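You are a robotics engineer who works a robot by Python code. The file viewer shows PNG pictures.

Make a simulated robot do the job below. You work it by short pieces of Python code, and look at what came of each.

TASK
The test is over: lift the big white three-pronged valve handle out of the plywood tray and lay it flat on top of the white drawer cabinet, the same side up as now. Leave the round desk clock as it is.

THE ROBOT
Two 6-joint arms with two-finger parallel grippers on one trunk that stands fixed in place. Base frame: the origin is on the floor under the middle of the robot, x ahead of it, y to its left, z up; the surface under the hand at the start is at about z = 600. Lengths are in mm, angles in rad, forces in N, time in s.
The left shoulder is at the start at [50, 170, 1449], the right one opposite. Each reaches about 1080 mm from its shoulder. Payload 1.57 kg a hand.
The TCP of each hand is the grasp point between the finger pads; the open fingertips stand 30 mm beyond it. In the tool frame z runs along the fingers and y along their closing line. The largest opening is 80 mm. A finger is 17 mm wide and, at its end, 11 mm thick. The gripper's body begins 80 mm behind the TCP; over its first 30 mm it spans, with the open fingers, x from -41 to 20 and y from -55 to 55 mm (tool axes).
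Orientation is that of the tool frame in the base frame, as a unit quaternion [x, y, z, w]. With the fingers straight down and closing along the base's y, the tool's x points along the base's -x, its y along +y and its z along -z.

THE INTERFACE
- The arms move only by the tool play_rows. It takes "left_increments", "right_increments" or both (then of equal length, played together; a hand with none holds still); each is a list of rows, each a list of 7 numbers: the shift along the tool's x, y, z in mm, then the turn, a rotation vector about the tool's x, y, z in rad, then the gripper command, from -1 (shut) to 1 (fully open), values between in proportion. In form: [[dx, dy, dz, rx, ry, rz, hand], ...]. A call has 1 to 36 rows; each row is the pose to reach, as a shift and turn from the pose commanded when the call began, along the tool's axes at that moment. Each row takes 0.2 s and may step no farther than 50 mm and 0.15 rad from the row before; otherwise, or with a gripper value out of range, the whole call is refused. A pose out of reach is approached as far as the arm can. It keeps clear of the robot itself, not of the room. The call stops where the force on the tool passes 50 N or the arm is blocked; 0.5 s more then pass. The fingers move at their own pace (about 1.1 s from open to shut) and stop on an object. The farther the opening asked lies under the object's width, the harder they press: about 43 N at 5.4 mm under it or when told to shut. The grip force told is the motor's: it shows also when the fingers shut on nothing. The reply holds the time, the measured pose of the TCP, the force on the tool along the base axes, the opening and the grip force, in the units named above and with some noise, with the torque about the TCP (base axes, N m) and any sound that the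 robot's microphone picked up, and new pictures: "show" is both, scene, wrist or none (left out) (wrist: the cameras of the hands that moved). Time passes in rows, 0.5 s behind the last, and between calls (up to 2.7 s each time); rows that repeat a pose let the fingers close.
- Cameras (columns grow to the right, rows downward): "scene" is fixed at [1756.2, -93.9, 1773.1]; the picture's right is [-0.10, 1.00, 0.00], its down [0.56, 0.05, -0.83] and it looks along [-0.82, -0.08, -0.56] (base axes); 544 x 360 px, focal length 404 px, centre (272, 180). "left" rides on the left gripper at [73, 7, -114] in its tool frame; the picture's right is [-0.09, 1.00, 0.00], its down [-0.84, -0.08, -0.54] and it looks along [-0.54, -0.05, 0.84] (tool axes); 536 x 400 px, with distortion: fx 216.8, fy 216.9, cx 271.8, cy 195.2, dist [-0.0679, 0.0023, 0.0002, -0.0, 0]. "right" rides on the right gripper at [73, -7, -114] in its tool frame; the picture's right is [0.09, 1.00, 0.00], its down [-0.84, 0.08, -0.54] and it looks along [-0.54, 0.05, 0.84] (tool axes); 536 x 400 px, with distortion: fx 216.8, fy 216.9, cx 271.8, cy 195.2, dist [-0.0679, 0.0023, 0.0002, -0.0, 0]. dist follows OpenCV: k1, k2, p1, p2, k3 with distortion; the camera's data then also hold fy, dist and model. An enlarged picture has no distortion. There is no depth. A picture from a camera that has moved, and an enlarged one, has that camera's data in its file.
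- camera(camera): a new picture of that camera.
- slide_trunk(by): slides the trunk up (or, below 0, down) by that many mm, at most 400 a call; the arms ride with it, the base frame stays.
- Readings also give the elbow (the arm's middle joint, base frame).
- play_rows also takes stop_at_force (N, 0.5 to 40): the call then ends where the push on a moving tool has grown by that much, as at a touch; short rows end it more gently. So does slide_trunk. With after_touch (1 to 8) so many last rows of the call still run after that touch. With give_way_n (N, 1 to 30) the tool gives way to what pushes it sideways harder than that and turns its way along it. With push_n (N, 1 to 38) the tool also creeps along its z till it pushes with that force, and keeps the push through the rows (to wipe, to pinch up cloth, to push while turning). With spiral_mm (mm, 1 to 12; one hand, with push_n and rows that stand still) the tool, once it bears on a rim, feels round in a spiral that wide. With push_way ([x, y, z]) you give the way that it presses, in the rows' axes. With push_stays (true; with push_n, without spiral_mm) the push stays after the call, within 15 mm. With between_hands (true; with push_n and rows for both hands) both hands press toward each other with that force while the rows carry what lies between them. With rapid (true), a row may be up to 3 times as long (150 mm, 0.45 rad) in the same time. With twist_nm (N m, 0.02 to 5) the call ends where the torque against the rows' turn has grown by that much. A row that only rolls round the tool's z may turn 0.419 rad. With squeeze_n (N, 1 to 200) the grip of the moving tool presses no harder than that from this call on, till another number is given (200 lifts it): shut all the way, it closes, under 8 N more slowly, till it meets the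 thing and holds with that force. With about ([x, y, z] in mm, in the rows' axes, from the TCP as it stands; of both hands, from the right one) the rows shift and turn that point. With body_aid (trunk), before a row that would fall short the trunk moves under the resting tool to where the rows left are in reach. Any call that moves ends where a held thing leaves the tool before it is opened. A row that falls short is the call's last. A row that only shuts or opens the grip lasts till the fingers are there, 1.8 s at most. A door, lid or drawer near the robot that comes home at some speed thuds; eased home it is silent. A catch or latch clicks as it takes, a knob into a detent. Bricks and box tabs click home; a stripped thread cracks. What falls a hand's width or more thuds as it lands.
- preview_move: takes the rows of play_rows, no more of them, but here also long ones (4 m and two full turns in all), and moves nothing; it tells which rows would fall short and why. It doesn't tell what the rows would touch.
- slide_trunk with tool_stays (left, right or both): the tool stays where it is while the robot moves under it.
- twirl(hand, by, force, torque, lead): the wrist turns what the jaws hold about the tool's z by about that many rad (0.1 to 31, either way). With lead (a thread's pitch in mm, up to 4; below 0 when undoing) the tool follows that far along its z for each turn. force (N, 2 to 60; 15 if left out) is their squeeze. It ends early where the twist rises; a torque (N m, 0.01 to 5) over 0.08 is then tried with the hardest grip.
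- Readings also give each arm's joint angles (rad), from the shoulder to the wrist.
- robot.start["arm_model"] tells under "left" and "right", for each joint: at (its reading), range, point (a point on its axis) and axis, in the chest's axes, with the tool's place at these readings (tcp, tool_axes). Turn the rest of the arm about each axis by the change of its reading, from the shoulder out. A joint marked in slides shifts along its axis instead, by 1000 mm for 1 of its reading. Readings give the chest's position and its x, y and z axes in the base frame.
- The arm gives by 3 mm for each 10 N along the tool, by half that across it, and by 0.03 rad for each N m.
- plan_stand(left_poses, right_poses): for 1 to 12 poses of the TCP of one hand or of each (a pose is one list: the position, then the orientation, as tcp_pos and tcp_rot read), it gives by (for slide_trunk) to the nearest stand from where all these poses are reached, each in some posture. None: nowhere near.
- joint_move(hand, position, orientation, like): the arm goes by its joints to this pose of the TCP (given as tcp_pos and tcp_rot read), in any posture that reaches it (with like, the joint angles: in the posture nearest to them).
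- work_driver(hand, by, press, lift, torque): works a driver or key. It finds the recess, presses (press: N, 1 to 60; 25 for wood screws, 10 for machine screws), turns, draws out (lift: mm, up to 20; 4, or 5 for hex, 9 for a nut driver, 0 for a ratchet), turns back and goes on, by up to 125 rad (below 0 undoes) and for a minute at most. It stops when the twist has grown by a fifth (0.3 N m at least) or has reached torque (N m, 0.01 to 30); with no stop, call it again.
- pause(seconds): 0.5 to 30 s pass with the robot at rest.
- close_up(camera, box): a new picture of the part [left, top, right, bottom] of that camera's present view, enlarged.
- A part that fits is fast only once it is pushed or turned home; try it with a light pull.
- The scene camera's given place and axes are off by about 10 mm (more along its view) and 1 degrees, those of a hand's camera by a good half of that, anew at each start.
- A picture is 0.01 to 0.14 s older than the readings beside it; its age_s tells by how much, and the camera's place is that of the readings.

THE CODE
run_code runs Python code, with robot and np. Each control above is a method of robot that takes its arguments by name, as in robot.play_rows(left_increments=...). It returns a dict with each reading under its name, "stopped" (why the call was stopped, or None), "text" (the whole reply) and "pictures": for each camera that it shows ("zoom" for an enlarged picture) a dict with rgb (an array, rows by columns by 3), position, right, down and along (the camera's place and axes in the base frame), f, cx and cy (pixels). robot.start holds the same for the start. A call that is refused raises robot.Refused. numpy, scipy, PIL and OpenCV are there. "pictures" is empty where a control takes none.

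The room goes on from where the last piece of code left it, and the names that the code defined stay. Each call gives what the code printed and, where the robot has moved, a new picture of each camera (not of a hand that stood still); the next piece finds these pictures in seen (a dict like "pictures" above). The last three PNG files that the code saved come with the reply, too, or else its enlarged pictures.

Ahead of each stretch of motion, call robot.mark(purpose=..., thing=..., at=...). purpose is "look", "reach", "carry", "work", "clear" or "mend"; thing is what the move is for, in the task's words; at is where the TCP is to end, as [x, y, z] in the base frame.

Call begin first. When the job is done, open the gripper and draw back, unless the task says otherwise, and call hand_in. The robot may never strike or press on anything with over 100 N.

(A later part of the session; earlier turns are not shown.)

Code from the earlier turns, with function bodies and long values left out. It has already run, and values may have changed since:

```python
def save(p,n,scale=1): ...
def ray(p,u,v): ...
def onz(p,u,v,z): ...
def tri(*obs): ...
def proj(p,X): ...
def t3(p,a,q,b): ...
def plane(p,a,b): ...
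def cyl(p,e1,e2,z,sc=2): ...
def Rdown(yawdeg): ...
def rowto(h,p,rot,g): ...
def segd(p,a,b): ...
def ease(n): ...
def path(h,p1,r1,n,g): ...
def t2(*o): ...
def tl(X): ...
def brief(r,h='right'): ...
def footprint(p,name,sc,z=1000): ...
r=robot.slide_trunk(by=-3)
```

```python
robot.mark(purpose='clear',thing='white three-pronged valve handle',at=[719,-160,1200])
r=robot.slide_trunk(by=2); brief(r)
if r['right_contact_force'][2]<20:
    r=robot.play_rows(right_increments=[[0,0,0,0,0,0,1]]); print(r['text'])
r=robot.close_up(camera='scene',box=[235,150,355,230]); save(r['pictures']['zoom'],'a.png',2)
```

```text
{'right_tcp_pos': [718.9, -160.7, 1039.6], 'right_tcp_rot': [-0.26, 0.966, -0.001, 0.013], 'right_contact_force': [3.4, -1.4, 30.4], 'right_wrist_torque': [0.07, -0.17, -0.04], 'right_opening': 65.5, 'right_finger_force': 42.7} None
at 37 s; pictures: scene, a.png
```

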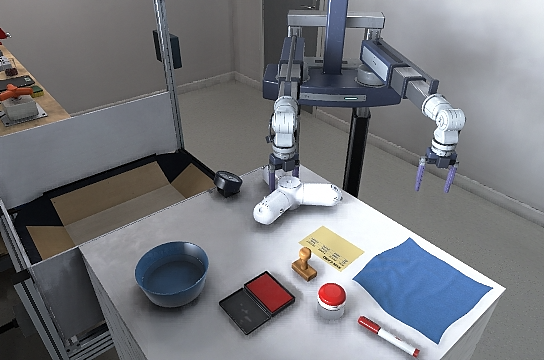

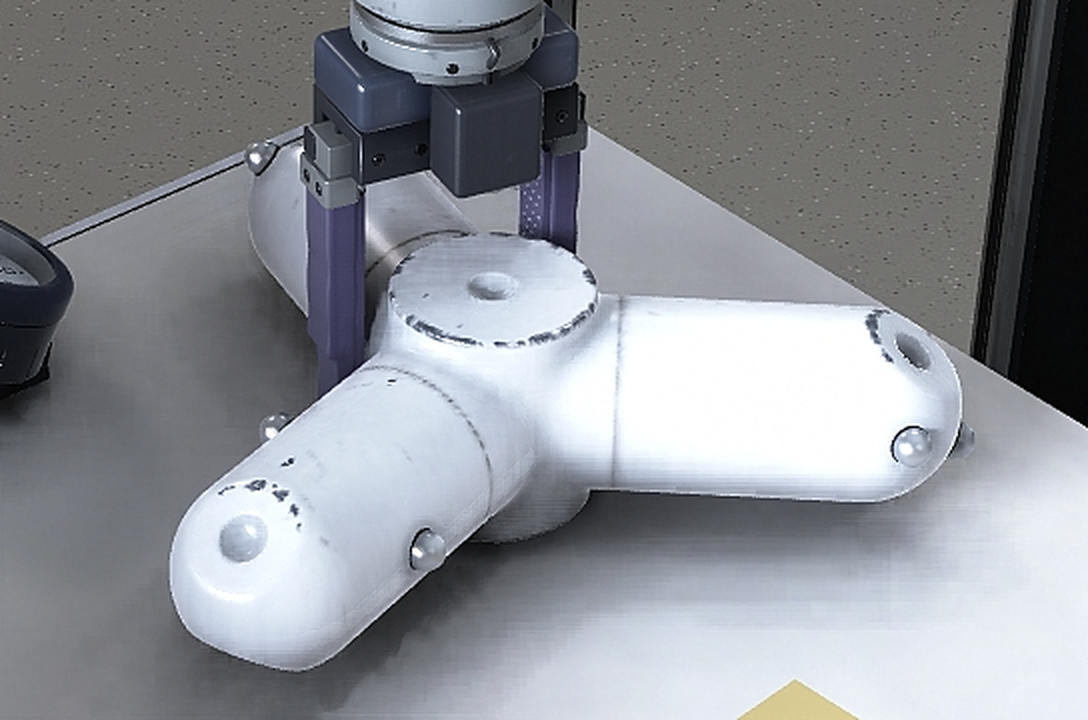

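```python
r=robot.slide_trunk(by=3); brief(r); print(r['trunk travel left (down, up)'])
if r['right_tcp_pos'][2]<1042.5:
    r=robot.play_rows(right_increments=[[0,0,0,0,0,0,1]]); print(r['text'])
r=robot.close_up(camera='scene',box=[235,150,355,230]); save(r['pictures']['zoom'],'a.png',2)
```

```text
{'right_tcp_pos': [719.1, -160.6, 1039.6], 'right_tcp_rot': [-0.259, 0.966, 0.0, 0.01], 'right_contact_force': [1.5, 0.6, 8.6], 'right_wrist_torque': [-0.03, 0.05, -0.06], 'right_opening': 65.5, 'right_finger_force': 42.3} None
[-766.0, 204.0]
t: 39.2
left_tcp_pos: [650.2, 311.7, 1040.0]
left_tcp_rot: [0.0, 1.0, 0.0, -0.001]
left_contact_force: [-1.6, 0.0, 0.8]
left_mean force: [-0.41, 0.26, -0.06]
left_wrist_torque: [-0.03, 0.03, 0.0]
left_opening: 80.0
left_finger_force: 0.1
left_joint angles: [0.234, 0.0, 0.093, 0.124, 0.0, -1.571, -0.234]
left_elbow: [552.0, 289.0, 1263.2]
right_tcp_pos: [719.1, -158.5, 1039.8]
right_tcp_rot: [-0.26, 0.965, -0.001, 0.007]
right_contact_force: [-0.5, 0.9, -0.3]
right_mean force: [-0.17, 0.03, -1.87]
right_wrist_torque: [0.03, -0.01, 0.01]
right_opening: 80.2
right_finger_force: 0.0
right_joint angles: [-0.016, 0.0, 0.136, 0.131, 0.002, -1.559, -0.511]
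right_elbow: [615.9, -163.0, 1261.7]
right joints allow a turn about the tool's z of: [3.491, -2.443]
trunk travel left (down, up): [-765.0, 205.0]
chest position: [0.9, -0.7, 1260.1]
chest axes: [[1.0, 0.0, -0.0006], [0.0, 1.0, -0.0002], [0.0006, 0.0002, 1.0]]
at 39 s; pictures: scene, right, a.png
```

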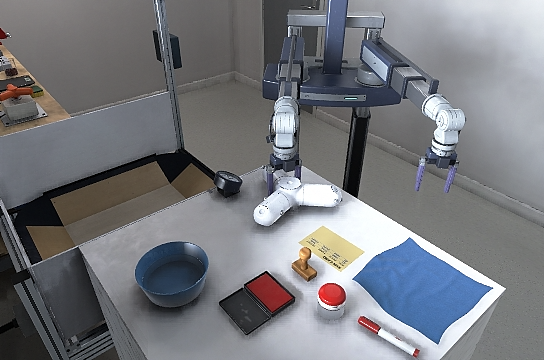

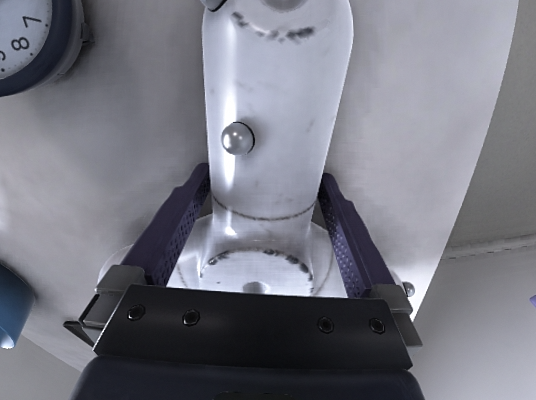

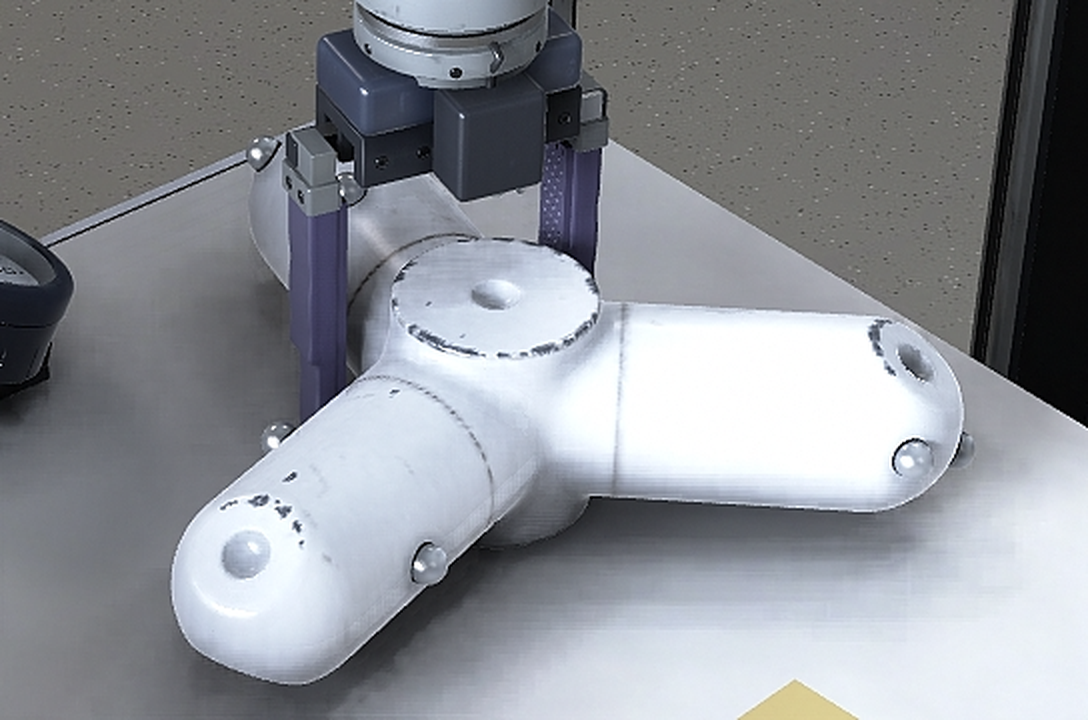

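```python
robot.mark(purpose='clear',thing='white three-pronged valve handle',at=[719,-159,1220])
r=robot.slide_trunk(by=180); brief(r)
r=robot.close_up(camera='scene',box=[235,150,355,230]); ze=r['pictures']['zoom']; save(ze,'a.png',2)
r=robot.close_up(camera='scene',box=[183,155,273,215]); save(r['pictures']['zoom'],'b.png',2)
r=robot.close_up(camera='right',box=[120,0,420,224]); zf=r['pictures']['zoom']; save(zf,'c.png',2)
```

```text
{'right_tcp_pos': [719.0, -158.3, 1218.8], 'right_tcp_rot': [-0.259, 0.966, -0.001, 0.007], 'right_contact_force': [0.0, -0.6, -0.1], 'right_wrist_torque': [0.01, 0.03, 0.02], 'right_opening': 80.2, 'right_finger_force': 0.0} None
at 42 s; pictures: scene, right, left, a.png, b.png, c.png
```

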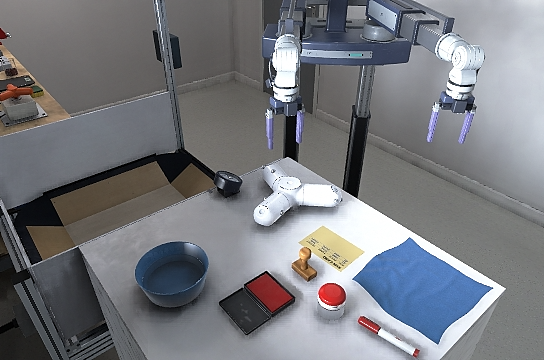

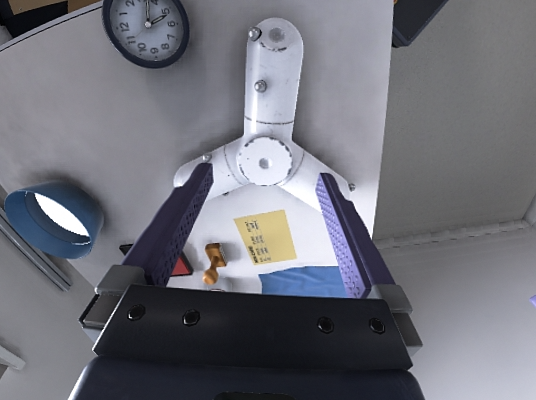

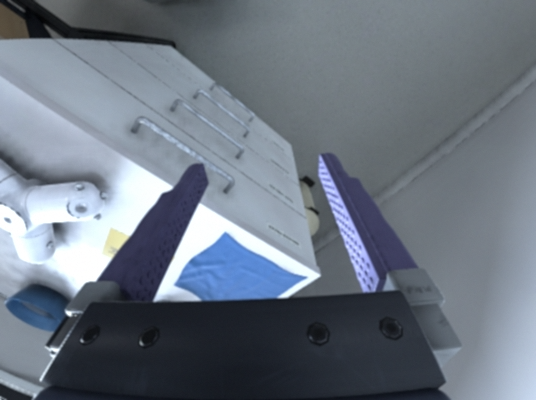

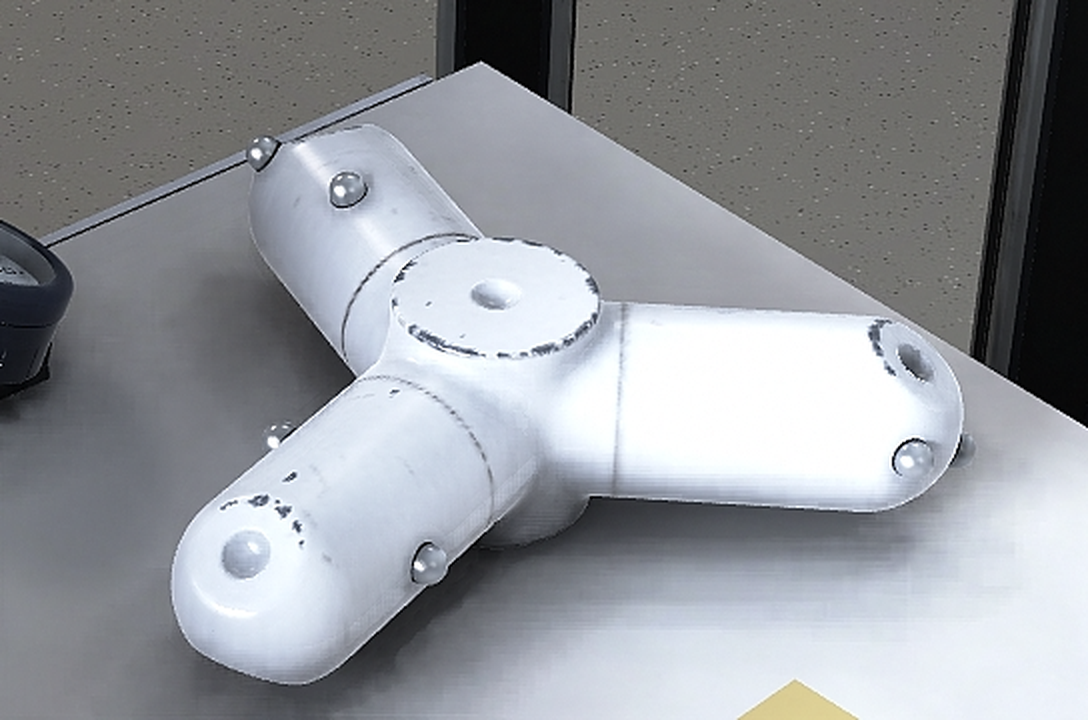

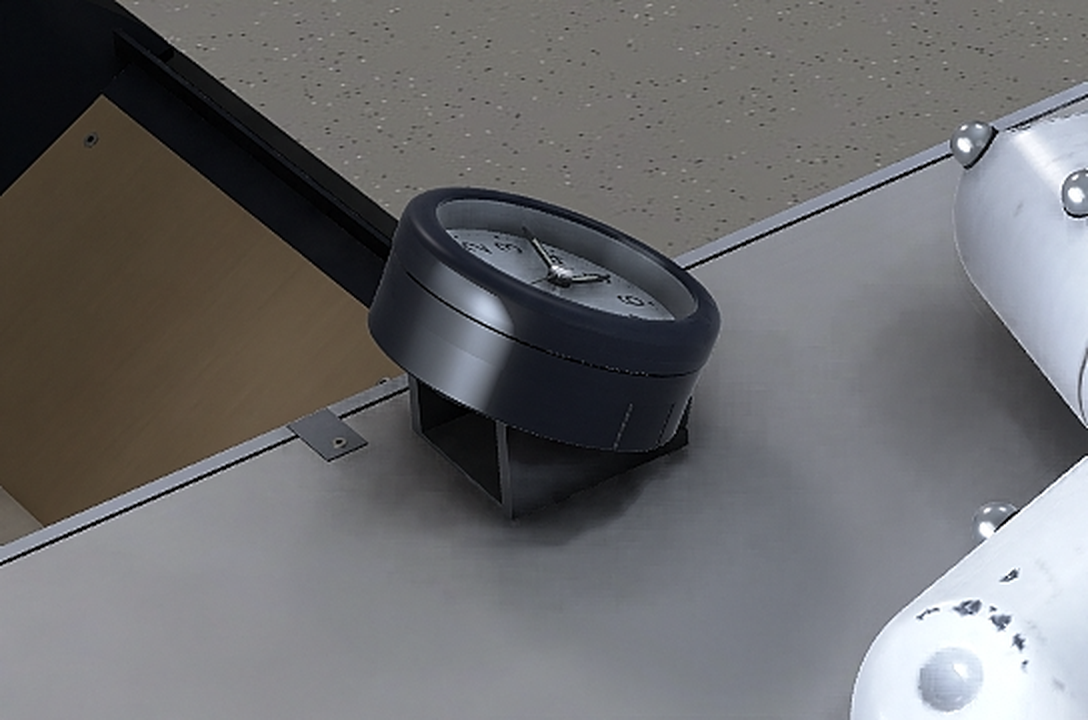

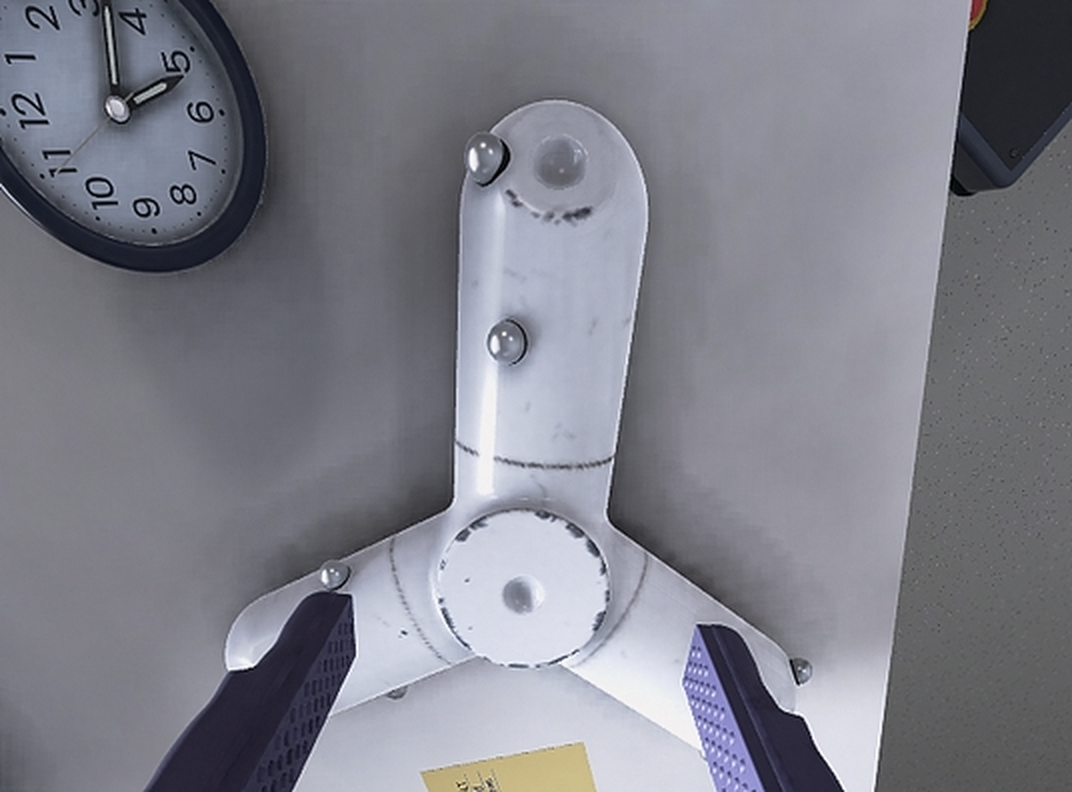

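Request:
hand_in()

```text
Handed in.
```

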